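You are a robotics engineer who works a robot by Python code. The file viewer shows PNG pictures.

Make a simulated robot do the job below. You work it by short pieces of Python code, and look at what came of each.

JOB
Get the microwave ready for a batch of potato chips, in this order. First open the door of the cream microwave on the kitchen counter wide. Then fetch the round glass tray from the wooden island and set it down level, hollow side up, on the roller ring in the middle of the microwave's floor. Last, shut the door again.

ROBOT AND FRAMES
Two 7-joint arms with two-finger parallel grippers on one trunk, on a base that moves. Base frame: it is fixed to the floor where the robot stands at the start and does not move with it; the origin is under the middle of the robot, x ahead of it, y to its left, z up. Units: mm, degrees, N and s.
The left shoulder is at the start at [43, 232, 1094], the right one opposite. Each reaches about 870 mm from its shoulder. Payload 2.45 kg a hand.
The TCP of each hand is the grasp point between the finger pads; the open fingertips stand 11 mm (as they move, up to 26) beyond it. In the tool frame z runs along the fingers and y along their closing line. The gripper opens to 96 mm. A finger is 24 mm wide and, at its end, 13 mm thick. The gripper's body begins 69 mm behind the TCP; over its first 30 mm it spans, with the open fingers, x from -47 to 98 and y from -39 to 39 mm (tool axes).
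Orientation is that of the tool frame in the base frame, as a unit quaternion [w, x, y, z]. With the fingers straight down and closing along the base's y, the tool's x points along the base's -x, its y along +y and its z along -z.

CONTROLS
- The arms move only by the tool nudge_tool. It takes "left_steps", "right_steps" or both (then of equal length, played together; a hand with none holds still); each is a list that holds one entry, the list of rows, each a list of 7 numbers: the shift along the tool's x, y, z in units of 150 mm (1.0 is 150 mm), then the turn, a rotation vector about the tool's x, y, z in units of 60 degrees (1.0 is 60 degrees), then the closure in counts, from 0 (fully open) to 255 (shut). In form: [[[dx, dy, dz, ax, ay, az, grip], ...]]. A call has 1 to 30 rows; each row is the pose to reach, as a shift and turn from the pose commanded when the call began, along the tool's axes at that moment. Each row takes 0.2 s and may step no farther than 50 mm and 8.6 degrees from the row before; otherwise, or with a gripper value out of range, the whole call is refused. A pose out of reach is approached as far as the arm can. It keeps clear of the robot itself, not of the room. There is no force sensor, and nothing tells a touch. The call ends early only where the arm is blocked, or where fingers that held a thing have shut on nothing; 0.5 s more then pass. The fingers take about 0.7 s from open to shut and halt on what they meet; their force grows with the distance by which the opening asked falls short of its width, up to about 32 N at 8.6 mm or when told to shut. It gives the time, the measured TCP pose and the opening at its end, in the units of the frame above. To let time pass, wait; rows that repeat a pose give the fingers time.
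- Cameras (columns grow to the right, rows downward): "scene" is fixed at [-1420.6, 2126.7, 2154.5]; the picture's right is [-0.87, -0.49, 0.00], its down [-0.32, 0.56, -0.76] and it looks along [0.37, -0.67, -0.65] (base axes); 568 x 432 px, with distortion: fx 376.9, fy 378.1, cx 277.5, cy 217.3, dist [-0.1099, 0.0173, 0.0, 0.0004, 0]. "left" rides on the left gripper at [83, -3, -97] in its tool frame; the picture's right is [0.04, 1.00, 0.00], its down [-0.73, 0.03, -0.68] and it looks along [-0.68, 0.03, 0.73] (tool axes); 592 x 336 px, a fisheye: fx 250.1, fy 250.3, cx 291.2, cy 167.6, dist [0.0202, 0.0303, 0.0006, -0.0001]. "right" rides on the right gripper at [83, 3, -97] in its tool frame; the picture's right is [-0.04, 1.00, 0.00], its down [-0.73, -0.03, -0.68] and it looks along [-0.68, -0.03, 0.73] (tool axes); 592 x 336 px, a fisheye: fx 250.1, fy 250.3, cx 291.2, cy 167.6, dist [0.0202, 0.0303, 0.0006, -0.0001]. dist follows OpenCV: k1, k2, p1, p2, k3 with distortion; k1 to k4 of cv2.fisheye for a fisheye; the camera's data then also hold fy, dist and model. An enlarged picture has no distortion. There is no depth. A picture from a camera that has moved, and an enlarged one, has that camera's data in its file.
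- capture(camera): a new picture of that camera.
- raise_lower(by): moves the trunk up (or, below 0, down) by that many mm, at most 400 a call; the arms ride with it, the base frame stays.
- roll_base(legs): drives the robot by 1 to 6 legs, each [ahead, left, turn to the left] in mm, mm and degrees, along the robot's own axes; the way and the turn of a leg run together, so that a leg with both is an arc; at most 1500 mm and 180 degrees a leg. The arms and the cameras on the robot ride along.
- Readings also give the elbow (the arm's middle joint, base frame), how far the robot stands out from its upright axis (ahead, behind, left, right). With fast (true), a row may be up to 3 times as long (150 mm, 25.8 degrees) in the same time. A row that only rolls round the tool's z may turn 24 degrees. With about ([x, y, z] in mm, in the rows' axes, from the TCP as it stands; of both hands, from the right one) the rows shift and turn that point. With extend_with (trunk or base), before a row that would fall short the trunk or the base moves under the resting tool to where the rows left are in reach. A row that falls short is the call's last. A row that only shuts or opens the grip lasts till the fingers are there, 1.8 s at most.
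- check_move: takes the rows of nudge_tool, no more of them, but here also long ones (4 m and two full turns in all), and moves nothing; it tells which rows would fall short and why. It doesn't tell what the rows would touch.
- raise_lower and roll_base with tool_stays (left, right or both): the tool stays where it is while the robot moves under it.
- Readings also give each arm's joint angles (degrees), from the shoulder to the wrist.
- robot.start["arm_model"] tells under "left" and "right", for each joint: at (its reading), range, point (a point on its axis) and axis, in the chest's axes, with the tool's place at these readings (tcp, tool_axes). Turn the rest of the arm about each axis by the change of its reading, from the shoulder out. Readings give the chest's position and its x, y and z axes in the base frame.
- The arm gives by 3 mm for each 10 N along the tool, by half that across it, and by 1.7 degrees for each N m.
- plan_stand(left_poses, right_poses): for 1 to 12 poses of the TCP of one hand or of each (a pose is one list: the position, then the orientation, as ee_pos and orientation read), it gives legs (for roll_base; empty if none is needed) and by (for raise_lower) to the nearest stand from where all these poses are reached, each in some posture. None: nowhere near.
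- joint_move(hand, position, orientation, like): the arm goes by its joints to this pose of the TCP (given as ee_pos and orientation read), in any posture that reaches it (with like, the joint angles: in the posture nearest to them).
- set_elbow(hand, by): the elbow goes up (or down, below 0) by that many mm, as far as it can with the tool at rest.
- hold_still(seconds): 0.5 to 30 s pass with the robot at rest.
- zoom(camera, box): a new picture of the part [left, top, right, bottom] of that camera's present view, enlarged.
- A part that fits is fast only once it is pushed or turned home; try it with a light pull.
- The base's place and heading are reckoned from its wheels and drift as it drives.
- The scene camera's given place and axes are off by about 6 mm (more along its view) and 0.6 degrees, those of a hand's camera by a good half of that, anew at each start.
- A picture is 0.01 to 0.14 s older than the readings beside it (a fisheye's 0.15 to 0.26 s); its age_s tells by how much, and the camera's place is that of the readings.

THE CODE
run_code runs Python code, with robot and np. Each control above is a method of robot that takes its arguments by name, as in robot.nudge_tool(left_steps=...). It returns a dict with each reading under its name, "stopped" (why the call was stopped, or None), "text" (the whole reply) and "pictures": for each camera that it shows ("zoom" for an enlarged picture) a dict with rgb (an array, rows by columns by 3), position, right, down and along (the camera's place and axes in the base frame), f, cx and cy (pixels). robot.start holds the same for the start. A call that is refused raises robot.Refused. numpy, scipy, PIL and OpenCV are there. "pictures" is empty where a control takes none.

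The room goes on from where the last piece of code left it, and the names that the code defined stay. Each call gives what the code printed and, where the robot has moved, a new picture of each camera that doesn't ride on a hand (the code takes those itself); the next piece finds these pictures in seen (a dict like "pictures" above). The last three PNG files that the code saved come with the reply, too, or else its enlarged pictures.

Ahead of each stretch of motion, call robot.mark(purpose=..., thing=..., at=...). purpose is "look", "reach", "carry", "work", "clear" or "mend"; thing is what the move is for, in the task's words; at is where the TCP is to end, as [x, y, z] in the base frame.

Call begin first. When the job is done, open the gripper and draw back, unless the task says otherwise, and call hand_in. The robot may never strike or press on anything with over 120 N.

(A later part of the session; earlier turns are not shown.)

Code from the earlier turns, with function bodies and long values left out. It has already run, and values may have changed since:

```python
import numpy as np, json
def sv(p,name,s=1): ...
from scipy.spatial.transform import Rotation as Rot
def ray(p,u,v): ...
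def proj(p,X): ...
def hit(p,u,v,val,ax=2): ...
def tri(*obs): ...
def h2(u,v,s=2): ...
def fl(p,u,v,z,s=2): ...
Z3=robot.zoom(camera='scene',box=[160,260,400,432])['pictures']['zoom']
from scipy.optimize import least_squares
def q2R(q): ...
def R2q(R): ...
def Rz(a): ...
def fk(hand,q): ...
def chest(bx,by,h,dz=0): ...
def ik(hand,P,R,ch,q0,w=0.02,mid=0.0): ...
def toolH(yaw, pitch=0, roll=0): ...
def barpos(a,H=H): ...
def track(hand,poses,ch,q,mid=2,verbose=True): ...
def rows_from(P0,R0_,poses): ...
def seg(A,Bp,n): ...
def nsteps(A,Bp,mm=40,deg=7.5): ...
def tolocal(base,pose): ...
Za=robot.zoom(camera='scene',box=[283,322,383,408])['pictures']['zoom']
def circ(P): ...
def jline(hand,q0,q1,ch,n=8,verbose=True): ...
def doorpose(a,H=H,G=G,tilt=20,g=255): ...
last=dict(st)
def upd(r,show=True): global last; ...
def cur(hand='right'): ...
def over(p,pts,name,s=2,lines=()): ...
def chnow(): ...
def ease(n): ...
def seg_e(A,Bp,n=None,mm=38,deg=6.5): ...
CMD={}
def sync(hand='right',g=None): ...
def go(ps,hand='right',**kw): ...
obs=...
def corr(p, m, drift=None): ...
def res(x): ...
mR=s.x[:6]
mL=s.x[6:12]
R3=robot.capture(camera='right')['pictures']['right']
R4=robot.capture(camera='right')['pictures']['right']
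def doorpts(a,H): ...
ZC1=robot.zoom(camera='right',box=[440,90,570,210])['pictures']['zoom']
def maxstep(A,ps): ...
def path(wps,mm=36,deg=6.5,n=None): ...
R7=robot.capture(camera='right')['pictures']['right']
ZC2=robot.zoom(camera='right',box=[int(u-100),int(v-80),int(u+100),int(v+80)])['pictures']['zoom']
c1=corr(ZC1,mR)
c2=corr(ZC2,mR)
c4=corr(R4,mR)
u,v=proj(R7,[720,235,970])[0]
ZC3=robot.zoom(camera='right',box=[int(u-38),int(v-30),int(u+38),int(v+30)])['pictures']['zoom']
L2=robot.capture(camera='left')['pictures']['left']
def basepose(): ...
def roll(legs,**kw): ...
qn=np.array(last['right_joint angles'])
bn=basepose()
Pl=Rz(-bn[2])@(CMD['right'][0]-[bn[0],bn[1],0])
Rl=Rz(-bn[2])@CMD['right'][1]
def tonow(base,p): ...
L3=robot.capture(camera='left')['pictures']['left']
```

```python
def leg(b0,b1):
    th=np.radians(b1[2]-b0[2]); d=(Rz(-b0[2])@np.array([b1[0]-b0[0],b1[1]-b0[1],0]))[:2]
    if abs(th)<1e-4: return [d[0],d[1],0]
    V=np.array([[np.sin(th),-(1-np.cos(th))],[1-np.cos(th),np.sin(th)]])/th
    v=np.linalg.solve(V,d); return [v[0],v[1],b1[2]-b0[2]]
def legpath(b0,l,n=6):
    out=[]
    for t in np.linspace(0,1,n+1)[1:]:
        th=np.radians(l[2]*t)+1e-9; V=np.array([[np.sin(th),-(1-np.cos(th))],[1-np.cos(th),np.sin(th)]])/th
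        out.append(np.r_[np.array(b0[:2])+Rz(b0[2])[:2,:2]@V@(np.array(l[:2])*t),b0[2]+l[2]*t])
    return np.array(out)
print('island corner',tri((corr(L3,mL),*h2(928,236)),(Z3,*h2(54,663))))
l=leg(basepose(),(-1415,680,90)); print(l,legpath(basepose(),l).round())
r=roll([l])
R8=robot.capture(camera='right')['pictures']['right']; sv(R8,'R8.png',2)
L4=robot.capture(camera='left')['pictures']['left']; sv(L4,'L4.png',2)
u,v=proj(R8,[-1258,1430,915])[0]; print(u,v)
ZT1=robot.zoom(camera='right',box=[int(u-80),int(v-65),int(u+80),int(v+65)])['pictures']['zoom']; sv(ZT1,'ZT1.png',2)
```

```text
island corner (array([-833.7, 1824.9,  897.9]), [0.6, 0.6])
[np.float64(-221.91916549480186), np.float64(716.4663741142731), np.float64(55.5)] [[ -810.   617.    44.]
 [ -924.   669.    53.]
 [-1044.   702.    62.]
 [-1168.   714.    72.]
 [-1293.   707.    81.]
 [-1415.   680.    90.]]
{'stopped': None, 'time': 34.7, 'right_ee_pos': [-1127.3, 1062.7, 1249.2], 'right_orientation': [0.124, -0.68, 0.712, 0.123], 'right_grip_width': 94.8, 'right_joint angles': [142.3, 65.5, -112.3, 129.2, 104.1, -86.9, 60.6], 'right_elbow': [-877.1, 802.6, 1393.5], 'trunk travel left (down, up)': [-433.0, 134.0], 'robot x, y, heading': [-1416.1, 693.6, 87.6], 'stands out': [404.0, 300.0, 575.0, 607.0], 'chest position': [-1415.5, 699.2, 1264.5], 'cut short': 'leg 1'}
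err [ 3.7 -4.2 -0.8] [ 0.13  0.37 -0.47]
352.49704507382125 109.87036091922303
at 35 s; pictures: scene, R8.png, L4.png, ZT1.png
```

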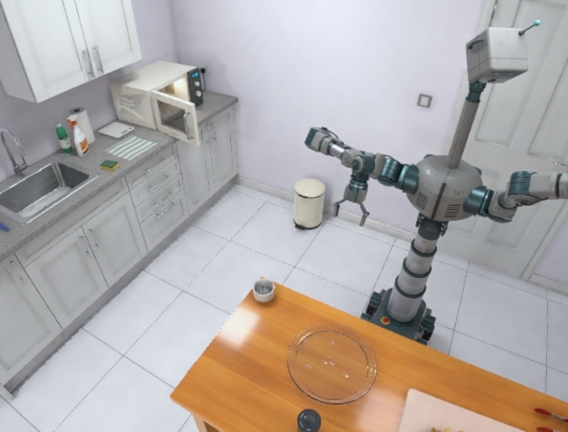

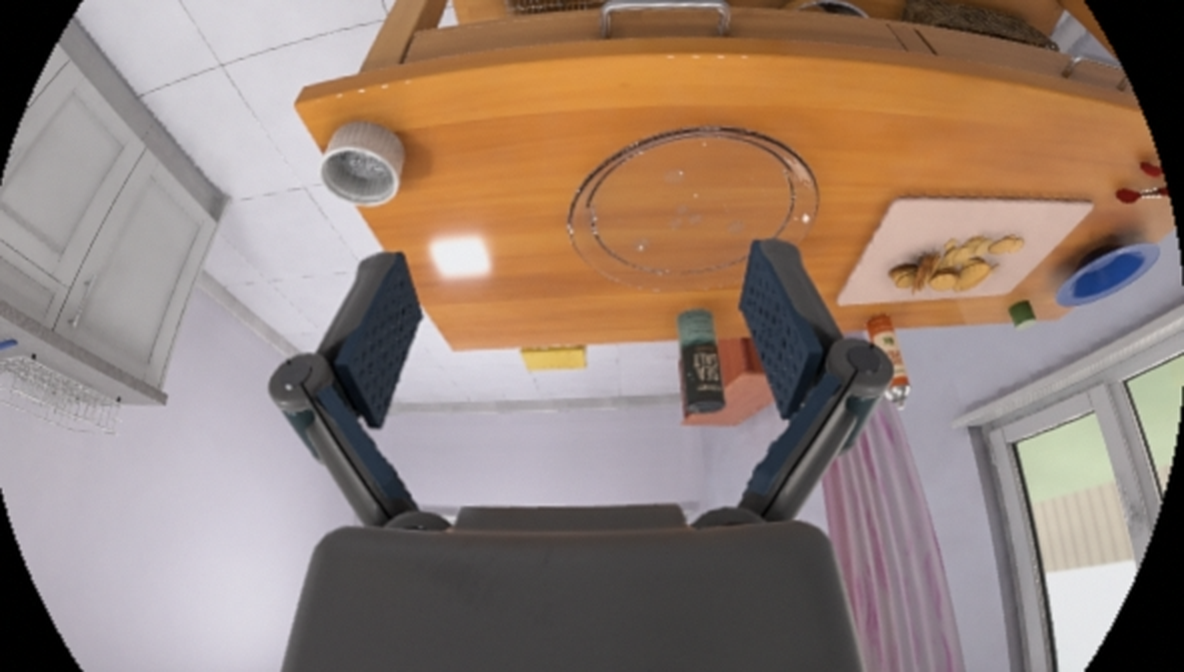

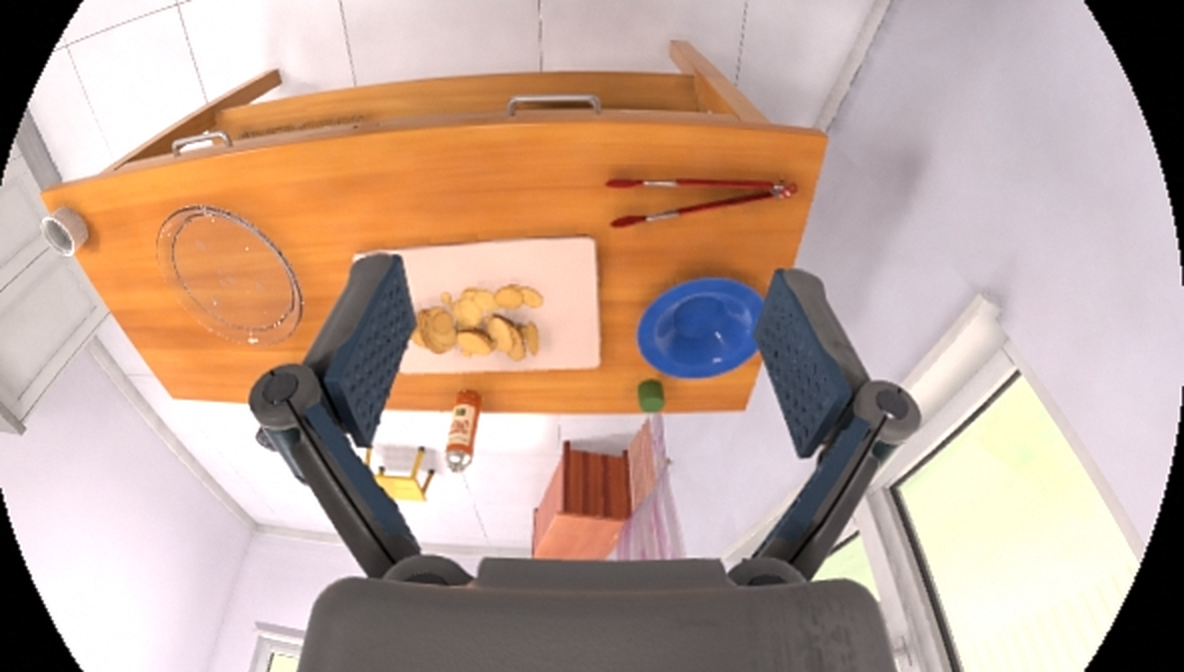

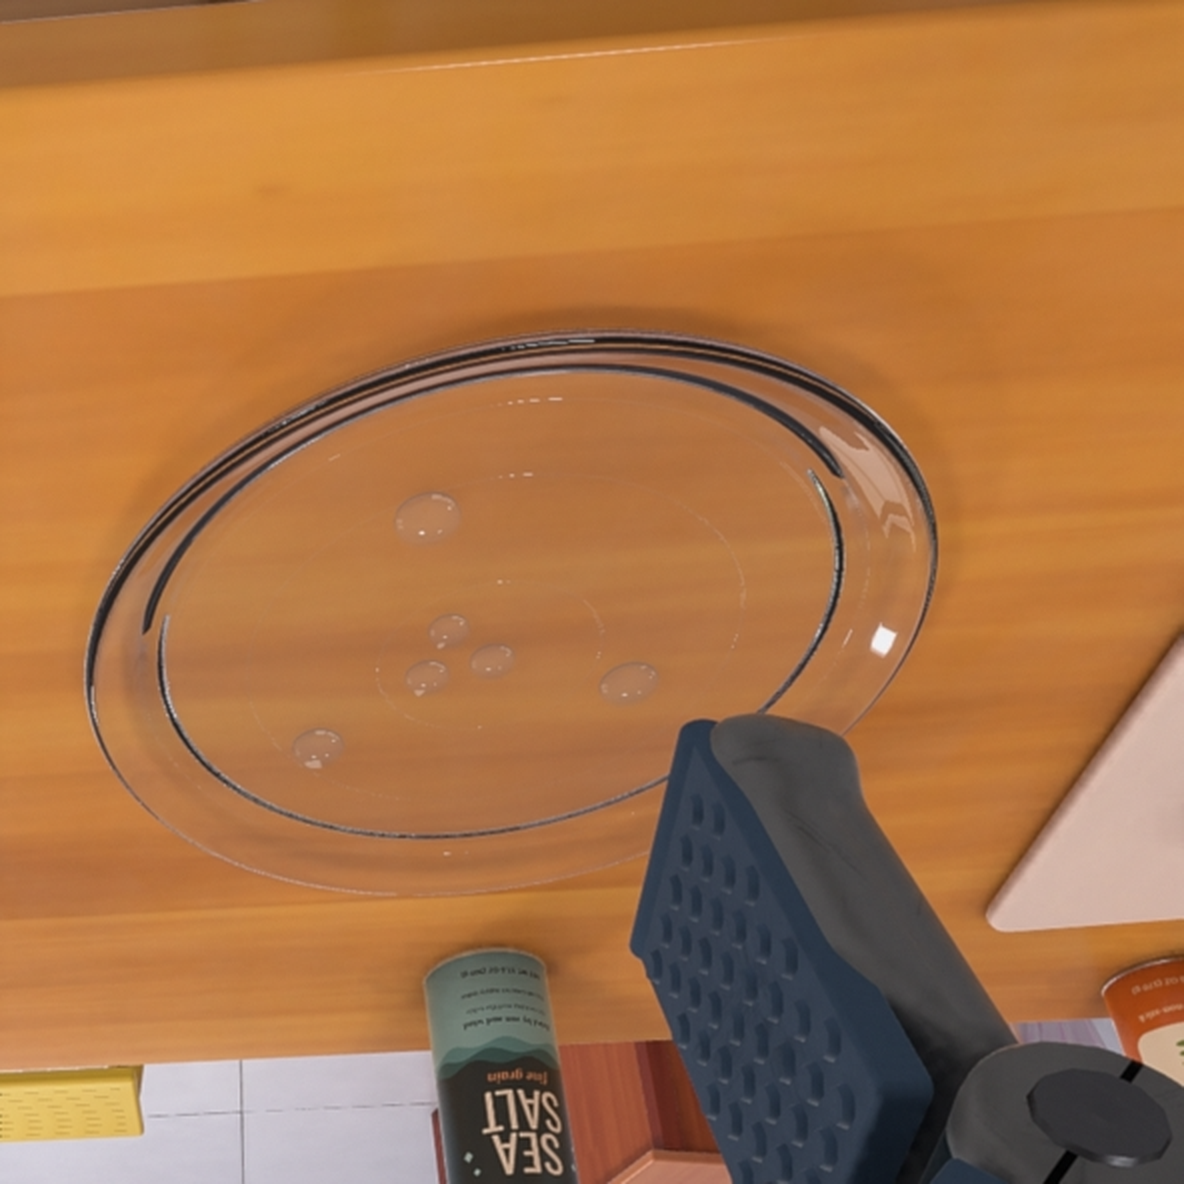

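```python
print(r['text'])
u,v=proj(L4,[-1258,1440,915])[0]; print(u,v)
ZT2=robot.zoom(camera='left',box=[int(u-42),int(v-42),int(u+42),int(v+42)])['pictures']['zoom']; sv(ZT2,'ZT2.png',2)
cR=corr(R8,mR); cL=corr(L4,mL); t1=corr(ZT1,mR)
print('near corner',tri((cR,*h2(295,103)),(cL,*h2(42,195))),tri((cR,*h2(295,103)),(Z3,*h2(484,99))))
print('far corner',tri((cR,*h2(453,351)),(cL,*h2(174,398))),tri((cR,*h2(453,351)),(Z3,*h2(54,663))))
for a,b in zip([(682,250),(405,545),(845,655),(650,425),(596,490),(685,508)],[(428,517),(318,747),(629,682),(449,630),(427,677),(492,660)]):
    print(tri((Za,*h2(*a,2.5)),(t1,*h2(*b))))
```

```text
time: 34.7
left_ee_pos: [-1903.3, 1073.9, 1460.2]
left_orientation: [-0.001, -0.688, 0.726, 0.001]
left_grip_width: 96.2
left_joint angles: [136.3, -3.1, 81.5, 65.3, 49.4, 115.2, 104.6]
left_elbow: [-1647.7, 964.1, 1517.3]
right_ee_pos: [-1127.3, 1062.7, 1249.2]
right_orientation: [0.124, -0.68, 0.712, 0.123]
right_grip_width: 94.8
right_joint angles: [142.3, 65.5, -112.3, 129.2, 104.1, -86.9, 60.6]
right_elbow: [-877.1, 802.6, 1393.5]
trunk travel left (down, up): [-433.0, 134.0]
robot x, y, heading: [-1416.1, 693.6, 87.6]
stands out: [404.0, 300.0, 575.0, 607.0]
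chest position: [-1415.5, 699.2, 1264.5]
chest axes: [[0.0492, 0.9987, -0.0129], [-0.9988, 0.0492, 0.0012], [0.0019, 0.0128, 0.9999]]
cut short: leg 1
116.7516237880115 140.29601662340295
near corner (array([-820.2, 1203.6,  892.3]), [0.4, 0.4]) (array([-820.3, 1205.9,  887. ]), [3.0, 3.0])
far corner (array([-815.1, 1811.6,  894.9]), [1.8, 1.8]) (array([-819.4, 1821. ,  888.9]), [8.7, 8.7])
(array([-1222.4,  1367.4,   902.5]), [4.0, 4.0])
(array([-1187.8,  1497.3,   903.2]), [5.2, 5.2])
(array([-1314.2,  1466.7,   904.5]), [4.9, 4.9])
(array([-1236.5,  1427.3,   903.7]), [4.7, 4.7])
(array([-1230.6,  1454.6,   904. ]), [4.9, 4.9])
(array([-1256. ,  1447. ,   903.9]), [4.9, 4.9])
at 35 s; pictures: ZT2.png
```

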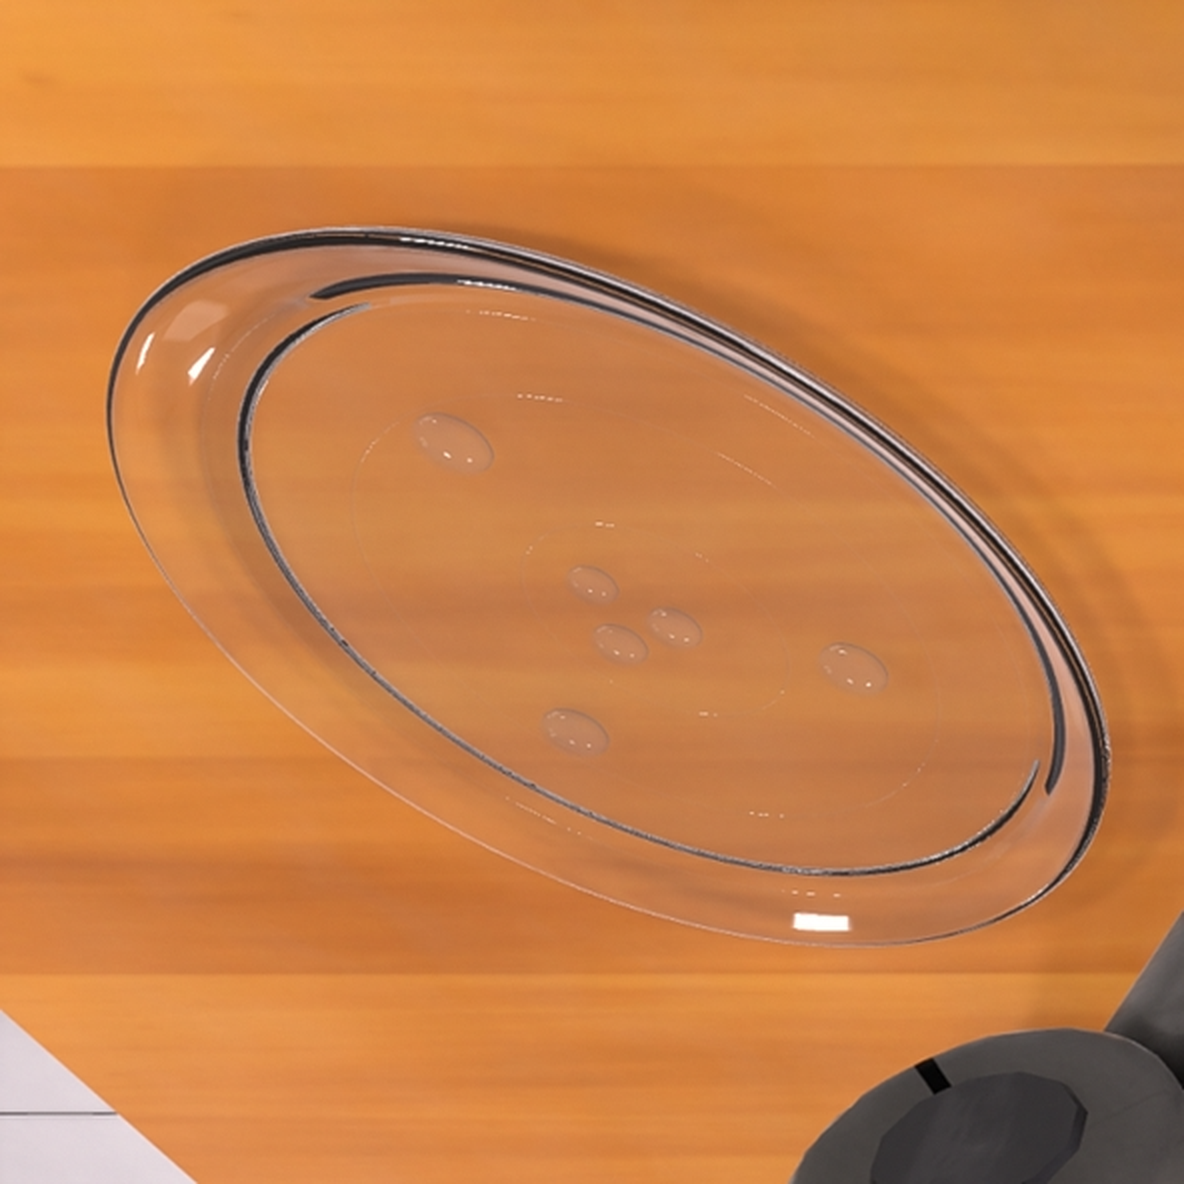

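```python
t2=corr(ZT2,mL)
bumps1=[(428,517),(318,747),(629,682),(449,630),(427,677),(492,660)]
bumps2=[(454,443),(575,732),(854,668),(593,583),(620,644),(676,628)]
BU=[]
for a,b in zip(bumps1,bumps2):
    x=tri((t1,*h2(*a)),(t2,*h2(*b))); print(x); BU.append(x[0])
o1=[(600,327),(938,545),(84,690),(420,894),(160,821),(300,402),(820,376),(890,682),(130,548),(600,866)]
o2=[(365,226),(106,410),(1111,770),(855,945),(250,679),(500,856),(700,313),(950,480),(1030,904),(170,276)]
for z in (905,910,915,920,925):
    print(z,circ([hit(t1,*h2(*uv),z) for uv in o1]),circ([hit(t2,*h2(*uv),z) for uv in o2]))
print('edge',[hit(t1,*h2(*uv),893).round(1) for uv in [(360,74),(760,39)]],[hit(cR,*h2(*uv),893).round(1) for uv in [(340,95),(710,56),(1000,78)]],[hit(cL,*h2(*uv),893).round(1) for uv in [(828,137),(550,121)]])
print('drawer handle',tri((cR,*h2(604,8)),(cL,*h2(173,143))),tri((cR,*h2(726,8)),(cL,*h2(226,133))))
```

```text
(array([-1217.4,  1361.8,   908.1]), [0.6, 0.6])
(array([-1182.2,  1489.8,   909. ]), [0.7, 0.7])
(array([-1307.6,  1461. ,   908.6]), [0.8, 0.8])
(array([-1230.9,  1421. ,   908.6]), [1.0, 1.0])
(array([-1224.9,  1448.3,   908.9]), [0.9, 0.9])
(array([-1250. ,  1441.5,   908.4]), [0.8, 0.8])
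905 (array([-1252.2,  1457.7]), np.float64(166.7), np.float64(1.4)) (array([-1232.,  1447.]), np.float64(164.2), np.float64(1.7))
910 (array([-1250.7,  1451.4]), np.float64(164.7), np.float64(1.3)) (array([-1237.2,  1443.5]), np.float64(163.0), np.float64(1.7))
915 (array([-1249.3,  1445.2]), np.float64(162.7), np.float64(1.3)) (array([-1242.4,  1440. ]), np.float64(161.7), np.float64(1.7))
920 (array([-1247.9,  1438.9]), np.float64(160.6), np.float64(1.3)) (array([-1247.6,  1436.5]), np.float64(160.4), np.float64(1.7))
925 (array([-1246.4,  1432.7]), np.float64(158.6), np.float64(1.3)) (array([-1252.7,  1433. ]), np.float64(159.2), np.float64(1.7))
edge [array([-1186.9,  1211.5,   893. ]), array([-1294.1,  1212.3,   893. ])] [array([-875.2, 1206.5,  893. ]), array([-1245.,  1211.,   893.]), array([-1589.2,  1209.1,   893. ])] [array([-2259.2,  1218.3,   893. ]), array([-1859.5,  1210.5,   893. ])]
drawer handle (array([-1149.8,  1196.9,   803.9]), [3.3, 3.3]) (array([-1280.6,  1200.3,   803.5]), [3.6, 3.6])
at 35 s; pictures: none, as the robot has not moved
```

```python
print(CMD['right'][0])
robot.mark(purpose='reach',thing='glass tray',at=[-1248,1333,922])
tgt=(np.array([-1250,1318,990.]),toolH(90,60),0)
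r=go(path([CMD['right'],tgt]))
R9=robot.capture(camera='right')['pictures']['right']; 
def ring(c,r_,z,n=72): a=np.linspace(0,2*np.pi,n,endpoint=False); return np.c_[c[0]+r_*np.cos(a),c[1]+r_*np.sin(a),np.full(n,z)]
TC=np.array([-1247.7,1437.5])
over(corr(R9,mR),BU,'R9.png',2,[ring(TC,160.4,920.5)])
ZT3=robot.zoom(camera='right',box=[205,40,375,210])['pictures']['zoom']; over(corr(ZT3,mR),BU,'ZT3.png',2,[ring(TC,160.4,920.5)])
ZS5=robot.zoom(camera='scene',box=[290,275,400,375])['pictures']['zoom']; sv(ZS5,'ZS5.png',2)
```

```text
[-1131.029  1066.905  1250.   ]
{'stopped': None, 'time': 37.3, 'right_ee_pos': [-1248.7, 1315.5, 991.0], 'right_orientation': [0.182, -0.682, 0.685, 0.182], 'right_grip_width': 94.8, 'right_joint angles': [100.8, 27.1, -121.5, 88.6, 68.8, -49.6, 71.8], 'right_elbow': [-1035.5, 1015.5, 1305.7], "right joints allow a turn about the tool's z of": [110.0, -250.0], 'trunk travel left (down, up)': [-433.0, 134.0], 'robot x, y, heading': [-1416.5, 693.7, 87.6], 'stands out': [647.0, 300.0, 579.0, 445.0], 'chest position': [-1418.0, 702.8, 1265.0]}
err [ 1.3 -2.5  1. ] [-0.18  0.06 -0.23] pics []
at 37 s; pictures: scene, R9.png, ZT3.png, ZS5.png
```

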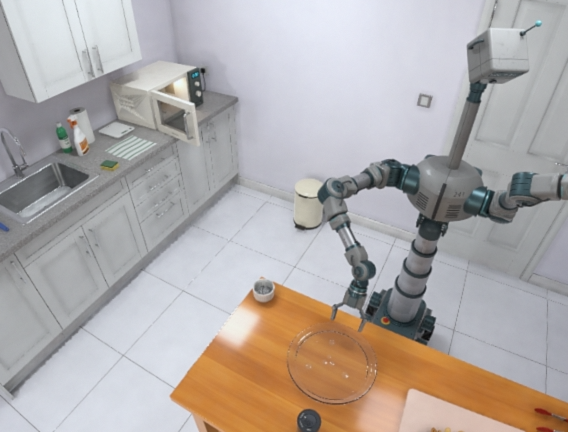

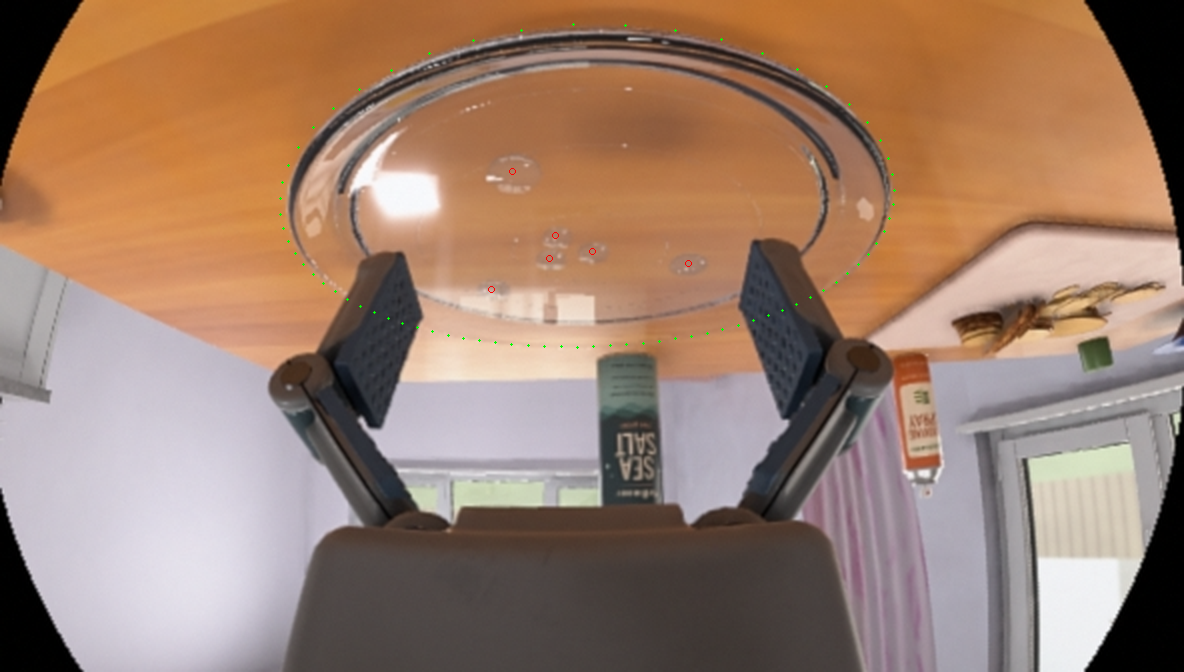

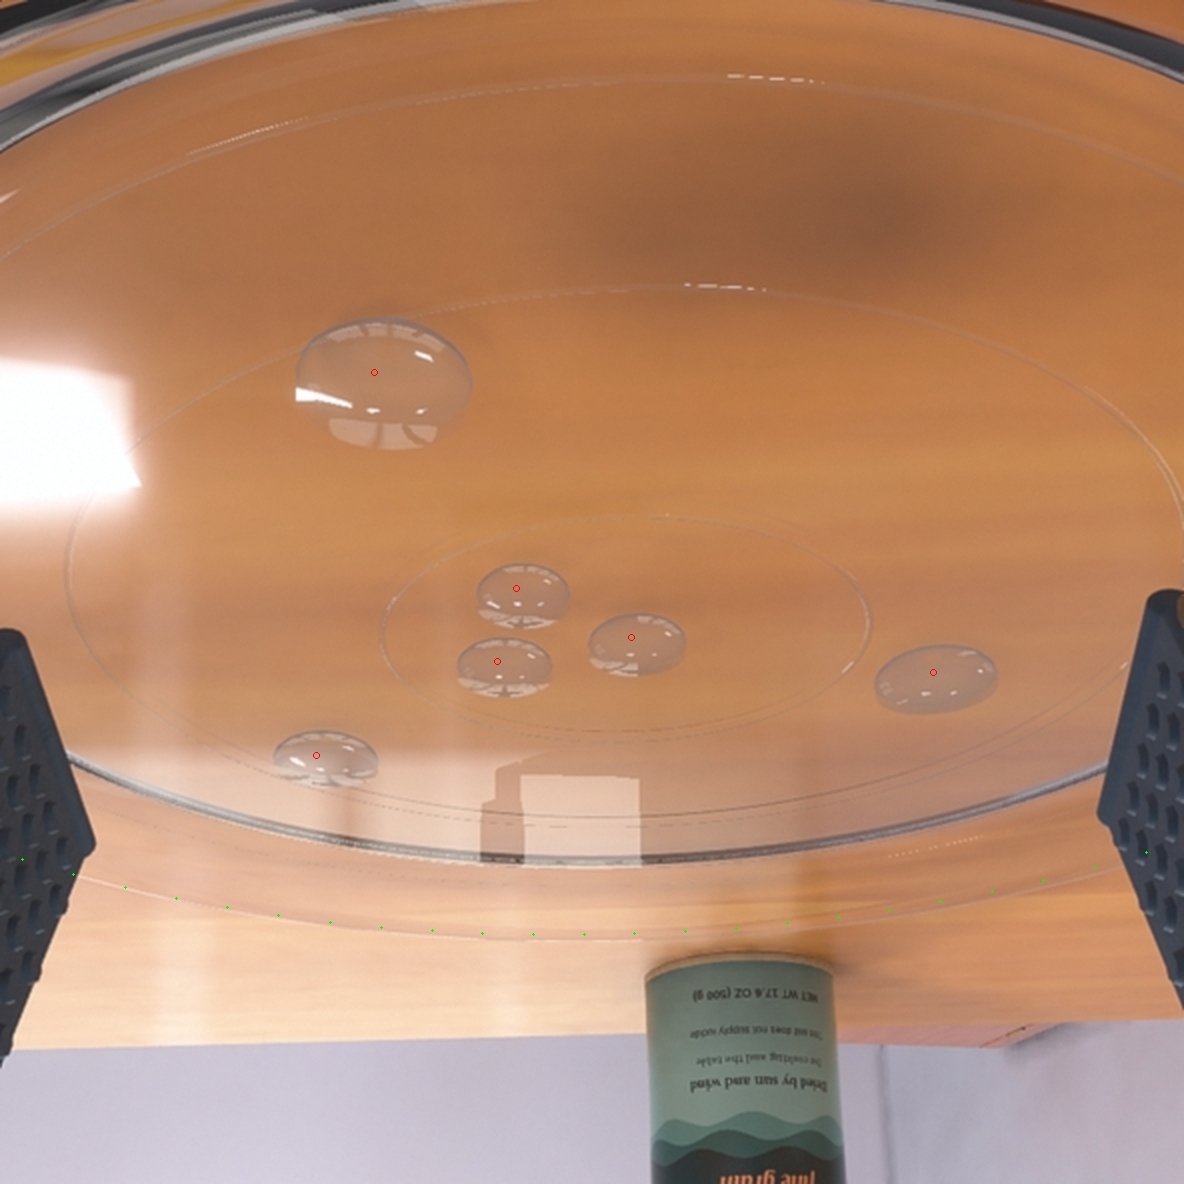

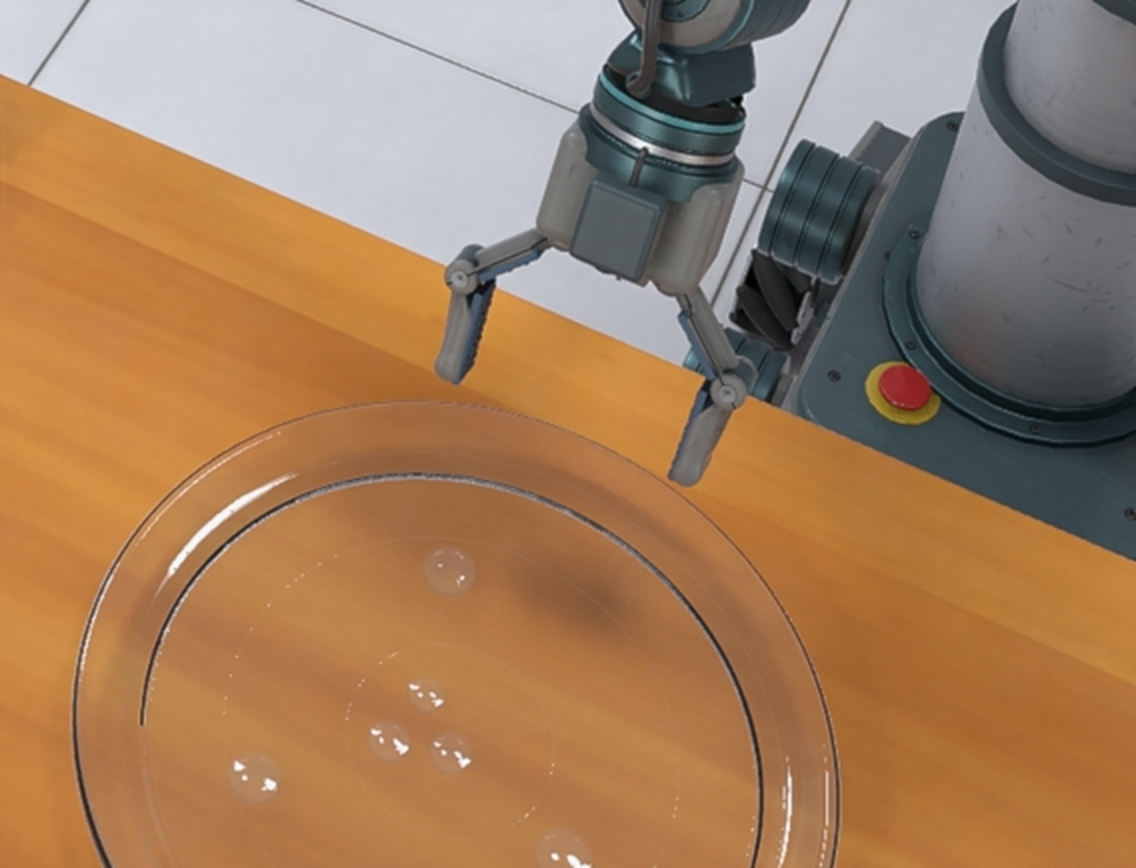

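```python
ZT4=robot.zoom(camera='right',box=[250,2,340,62])['pictures']['zoom']; sv(ZT4,'ZT4.png',1.5)
ZT5=robot.zoom(camera='right',box=[135,60,215,150])['pictures']['zoom']; sv(ZT5,'ZT5.png',1.5)
bumps3=[(384,383),(326,759),(936,679),(523,596),(505,667),(637,645)]
for i in range(6): obs['b%d'%i]=[(ZT1,*bumps1[i],2,'R',2),(ZT2,*bumps2[i],2,'L',2),(ZT3,*bumps3[i],2,'R',2)]
obs['mica1']=[(ZC1,343,812,2,'R',1),(ZC2,242,621,2,'R',1)]; obs['mica2']=[(ZC1,536,804,2,'R',1),(ZC2,296,692,2,'R',1)]
obs['rol']=[(ZC1,530,489,2,'R',1),(ZC3,634,202,2,'R',1),(R4,876,246,2,'R',1)]
obs['dBR'].append((R3,528,27,2,'R',1)); obs['wBR'].append((R3,656,74,2,'R',1)); obs['red'].append((R3,362,137,2,'R',1)); obs['wBL'].append((R3,1066,121,2,'R',1))
names=list(obs)
X0=np.array([tri(*[(o[0],*h2(o[1],o[2],o[3])) for o in obs[n]])[0] for n in names])
def lray(p,u,v,s=2): return np.linalg.solve(np.c_[p['right'],p['down'],p['along']],ray(p,*h2(u,v,s)))
loc={n:[lray(*o[:4]) for o in obs[n]] for n in names}
P9,R9r=cur()
fing=[((403,253),(1,-1)),((422,315),(-1,-1)),((754,240),(1,1)),((739,305),(-1,1))]
def res2(x):
    out=list(res(x[3:])); p=corr(R9,x[3:9]); w,hy,tz=x[:3]
    for uv,(a,b) in fing:
        d=np.c_[p['right'],p['down'],p['along']]@lray(R9,*uv); v=P9+R9r@[a*w,b*hy,tz]-p['position']
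        out+=list((d/np.linalg.norm(d)-v/np.linalg.norm(v))/0.004)
    return np.r_[out,(w-11)/1.5,(hy-48)/.7,(tz-11.5)/1.5]
s=least_squares(res2,np.r_[11,48,11.5,np.zeros(15),X0.ravel()],loss='soft_l1')
print(s.x[:18].round(2),np.sqrt(np.mean(s.fun**2)))
XM2=dict(zip(names,s.x[18:].reshape(-1,3)))
print({n:v.round(1).tolist() for n,v in XM2.items()})
mR2=s.x[3:9]; mL2=s.x[9:15]
o3=[(600,28),(288,212),(892,192),(400,72),(800,78),(320,281),(850,268),(450,336),(580,349),(700,337)]
for z in (914,916,918,920,922):
    print(z,[circ([hit(corr(p,m),*h2(*uv),z) for uv in o]) for p,m,o in((ZT1,mR2,o1),(ZT2,mL2,o2),(R9,mR2,o3))])
```

```text
[11.68 48.75 11.79 -0.68  0.08  0.19  1.77  2.8  -5.08 -0.47  0.15  0.    2.97 -1.06  1.71 -1.7   2.84 -0.07] 0.5535498599034697
{'dBR': [513.3, 34.3, 925.9], 'wBR': [514.2, 104.4, 980.5], 'wTR': [514.3, 103.9, 1167.1], 'seamTR': [512.5, 33.8, 1169.2], 'dTR': [513.3, 34.1, 1215.0], 'dBL': [511.9, 441.8, 926.0], 'wBL': [512.9, 391.0, 980.5], 'dTL': [511.8, 441.9, 1215.0], 'seamTL': [511.6, 441.9, 1168.9], 'wTL': [512.9, 391.0, 1167.2], 'dTLb': [538.9, 441.1, 1215.0], 'dTRb': [538.4, 33.3, 1215.1], 'red': [495.1, -31.1, 1038.9], 'topfoot': [512.7, 65.7, 1157.4], 'towel': [401.1, 574.3, 911.8], 'b0': [-1220.5, 1369.3, 909.6], 'b1': [-1185.6, 1497.8, 911.0], 'b2': [-1311.1, 1467.9, 911.2], 'b3': [-1234.2, 1428.5, 910.8], 'b4': [-1228.4, 1455.9, 911.0], 'b5': [-1253.4, 1448.7, 910.9], 'mica1': [670.4, 51.5, 1026.3], 'mica2': [767.2, 53.3, 1027.0], 'rol': [603.2, 250.1, 967.1]}
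914 [(array([-1252.8,  1455.2]), np.float64(164.6), np.float64(1.5)), (array([-1241.9,  1450.2]), np.float64(163.0), np.float64(2.2)), (array([-1250.3,  1466.7]), np.float64(174.9), np.float64(5.0))]
916 [(array([-1252.2,  1452.7]), np.float64(163.8), np.float64(1.5)), (array([-1244. ,  1448.8]), np.float64(162.5), np.float64(2.2)), (array([-1250.4,  1462.2]), np.float64(172.0), np.float64(5.0))]
918 [(array([-1251.7,  1450.2]), np.float64(162.9), np.float64(1.5)), (array([-1246.1,  1447.4]), np.float64(162.0), np.float64(2.2)), (array([-1250.4,  1457.7]), np.float64(169.2), np.float64(4.9))]
920 [(array([-1251.1,  1447.7]), np.float64(162.1), np.float64(1.5)), (array([-1248.1,  1445.9]), np.float64(161.5), np.float64(2.2)), (array([-1250.5,  1453.2]), np.float64(166.3), np.float64(4.8))]
922 [(array([-1250.5,  1445.2]), np.float64(161.3), np.float64(1.5)), (array([-1250.2,  1444.5]), np.float64(161.0), np.float64(2.2)), (array([-1250.5,  1448.8]), np.float64(163.5), np.float64(4.7))]
at 37 s; pictures: ZT4.png, ZT5.png
```

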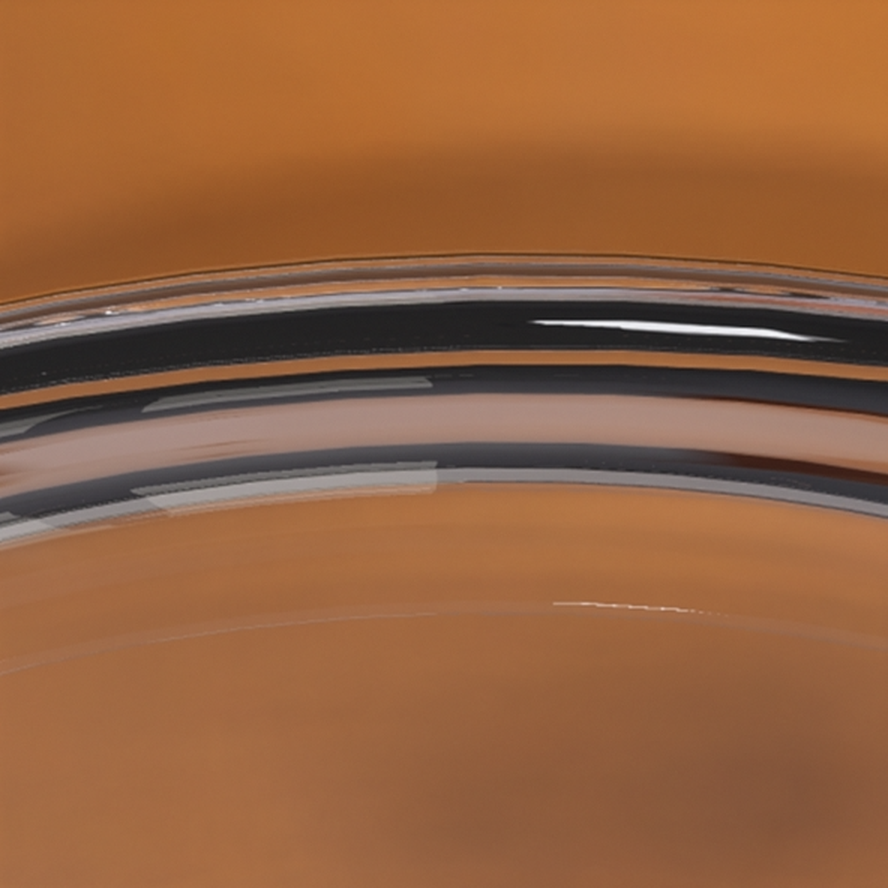

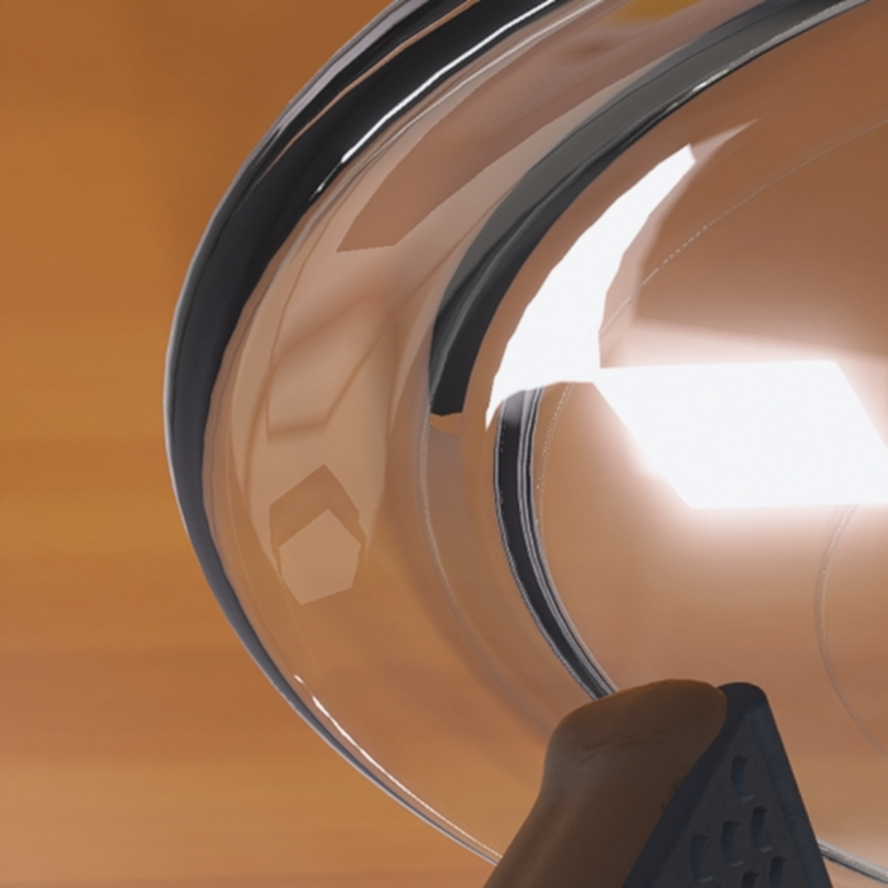

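```python
mR_old,mL_old=mR,mL; mR,mL=mR2,mL2
def intool(p,P,R): return {**p,'position':R.T@(p['position']-P),'right':R.T@p['right'],'down':R.T@p['down'],'along':R.T@p['along']}
pt=intool(corr(R9,mR),P9,R9r)
print('pad',[hit(pt,*h2(*uv),-48.7,1).round(1) for uv in [(403,253),(422,315),(345,366),(383,427)]])
print('edge',[hit(corr(ZT1,mR),*h2(*uv),900).round(1) for uv in [(360,74),(760,39)]])
Rd=toolH(90,60)
robot.mark(purpose='reach',thing='glass tray',at=[-1250,1331,923])
r=go([(np.array([-1251.5,y,z]),Rd,0) for y,z in [(1323,970),(1329,948),(1333,933),(1333.5,926),(1333.5,921.5)]])
R10=robot.capture(camera='right')['pictures']['right']; TC=np.array([-1250.4,1444]); over(corr(R10,mR),[XM2['b%d'%i] for i in range(6)],'R10.png',2,[ring(TC,160.4,922.5)])
ZS6=robot.zoom(camera='scene',box=[290,275,400,375])['pictures']['zoom']; sv(ZS6,'ZS6.png',2)
```

```text
pad [array([ 11.9, -48.7,  11.5]), array([-10.9, -48.7,  11.1]), array([ 14.6, -48.7, -34.3]), array([ -9.5, -48.7, -32.5])]
edge [array([-1188.7,  1213.5,   900. ]), array([-1294.7,  1214.3,   900. ])]
{'stopped': None, 'time': 38.7, 'right_ee_pos': [-1250.5, 1330.2, 926.3], 'right_orientation': [0.184, -0.681, 0.685, 0.183], 'right_grip_width': 95.7, 'right_joint angles': [93.5, 23.0, -123.0, 79.6, 65.4, -44.2, 72.4], 'right_elbow': [-1055.2, 1024.0, 1264.3], "right joints allow a turn about the tool's z of": [110.0, -250.0], 'trunk travel left (down, up)': [-433.0, 134.0], 'robot x, y, heading': [-1416.5, 693.8, 87.6], 'stands out': [663.0, 300.0, 579.0, 424.0], 'chest position': [-1417.1, 700.9, 1263.0]}
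err [ 1.  -3.3  4.8] [ 0.08  0.01 -0.33] pics []
at 39 s; pictures: scene, R10.png, ZS6.png
```

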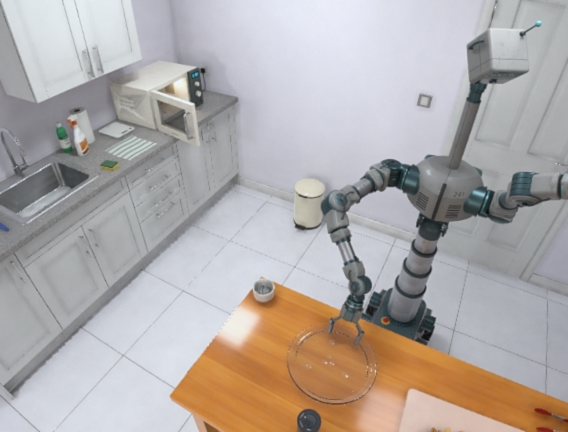

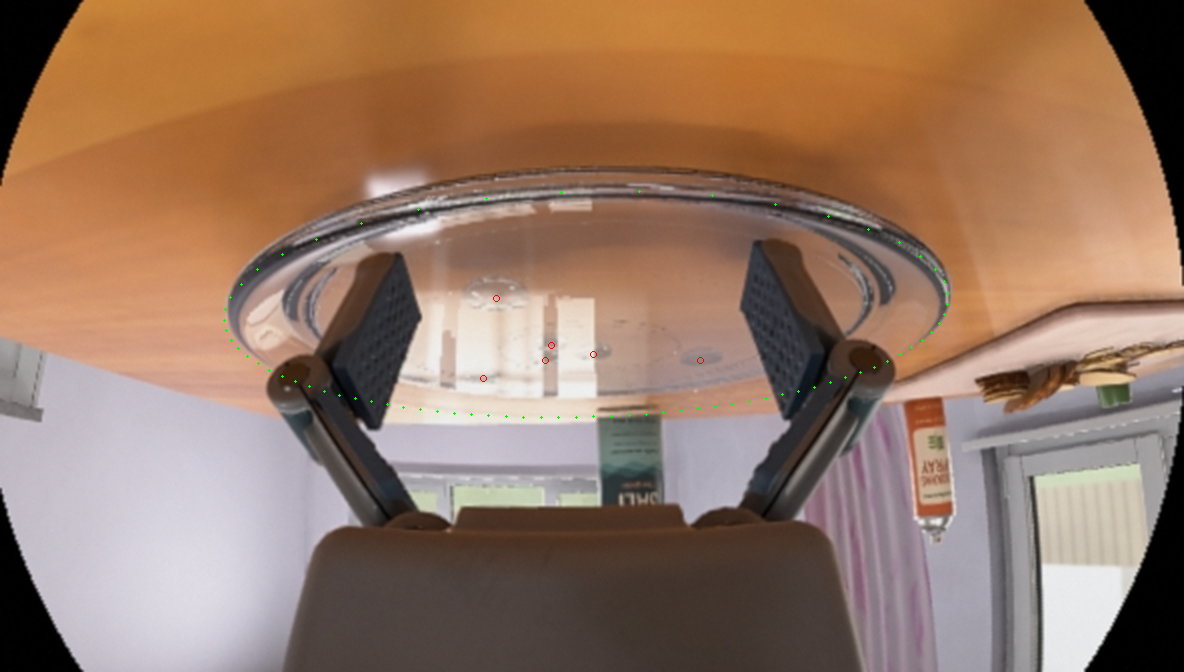

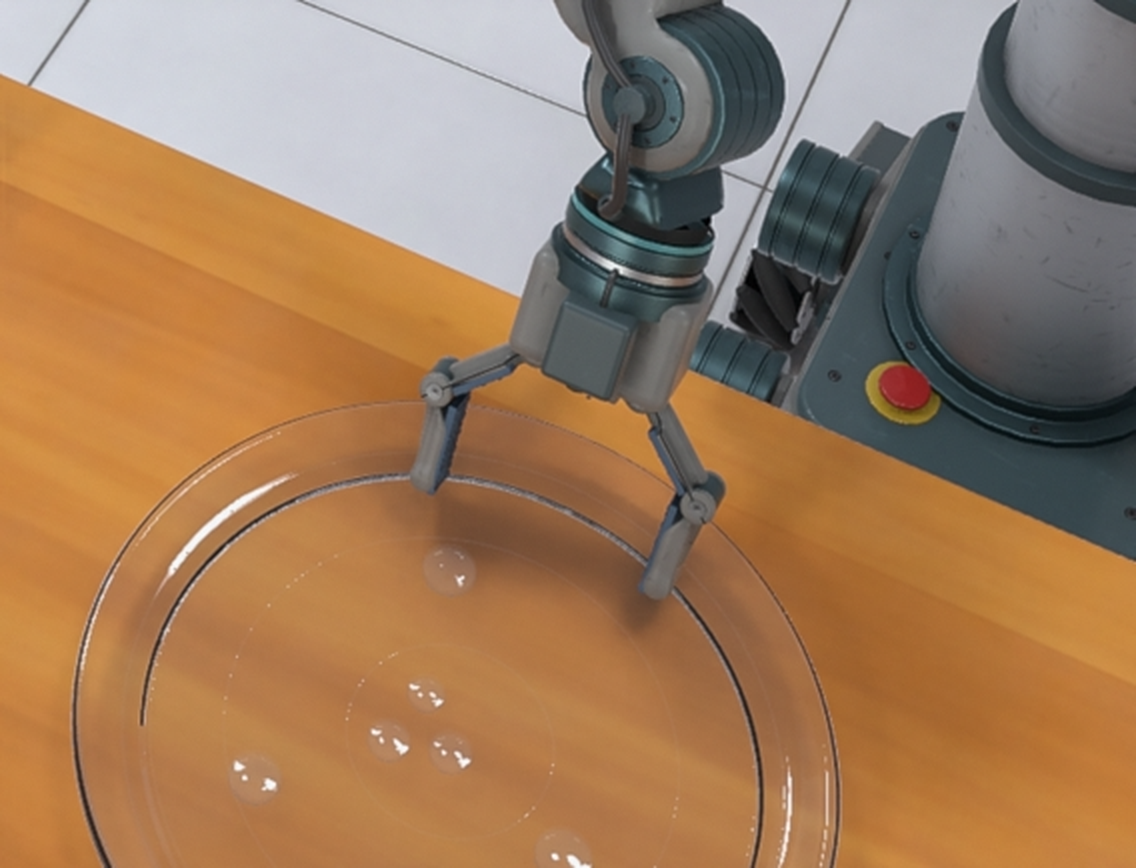

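```python
ZT6=robot.zoom(camera='right',box=[250,60,350,130])['pictures']['zoom']
robot.mark(purpose='work',thing='glass tray',at=[-1250,1200,926])
A=CMD['right']; r=go(seg_e(A,(A[0]+[0,-130,0],A[1],0),9))
R11=robot.capture(camera='right')['pictures']['right']; over(corr(R11,mR),[XM2['b%d'%i]+[0,-130,0] for i in range(6)],'R11.png',2,[ring(TC+[0,-130],160.4,922.5)])
ZS7=robot.zoom(camera='scene',box=[290,275,400,385])['pictures']['zoom']; sv(ZS7,'ZS7.png',2)
ZT7=robot.zoom(camera='right',box=[100,70,260,200])['pictures']['zoom']; sv(ZT7,'ZT7.png',2)
```

```text
{'stopped': None, 'time': 40.8, 'right_ee_pos': [-1251.8, 1206.1, 924.9], 'right_orientation': [-0.19, 0.682, -0.681, -0.186], 'right_grip_width': 95.7, 'right_joint angles': [95.1, 33.5, -124.2, 110.1, 45.2, -56.5, 94.9], 'right_elbow': [-1000.7, 996.4, 1273.1], "right joints allow a turn about the tool's z of": [180.0, -280.0], 'trunk travel left (down, up)': [-433.0, 134.0], 'robot x, y, heading': [-1416.5, 693.7, 87.6], 'stands out': [538.0, 300.0, 579.0, 476.0], 'chest position': [-1418.2, 702.0, 1265.3]}
err [-0.3  2.6  3.4] [ 0.84 -0.33 -0.01] pics []
at 41 s; pictures: scene, R11.png, ZS7.png, ZT7.png
```

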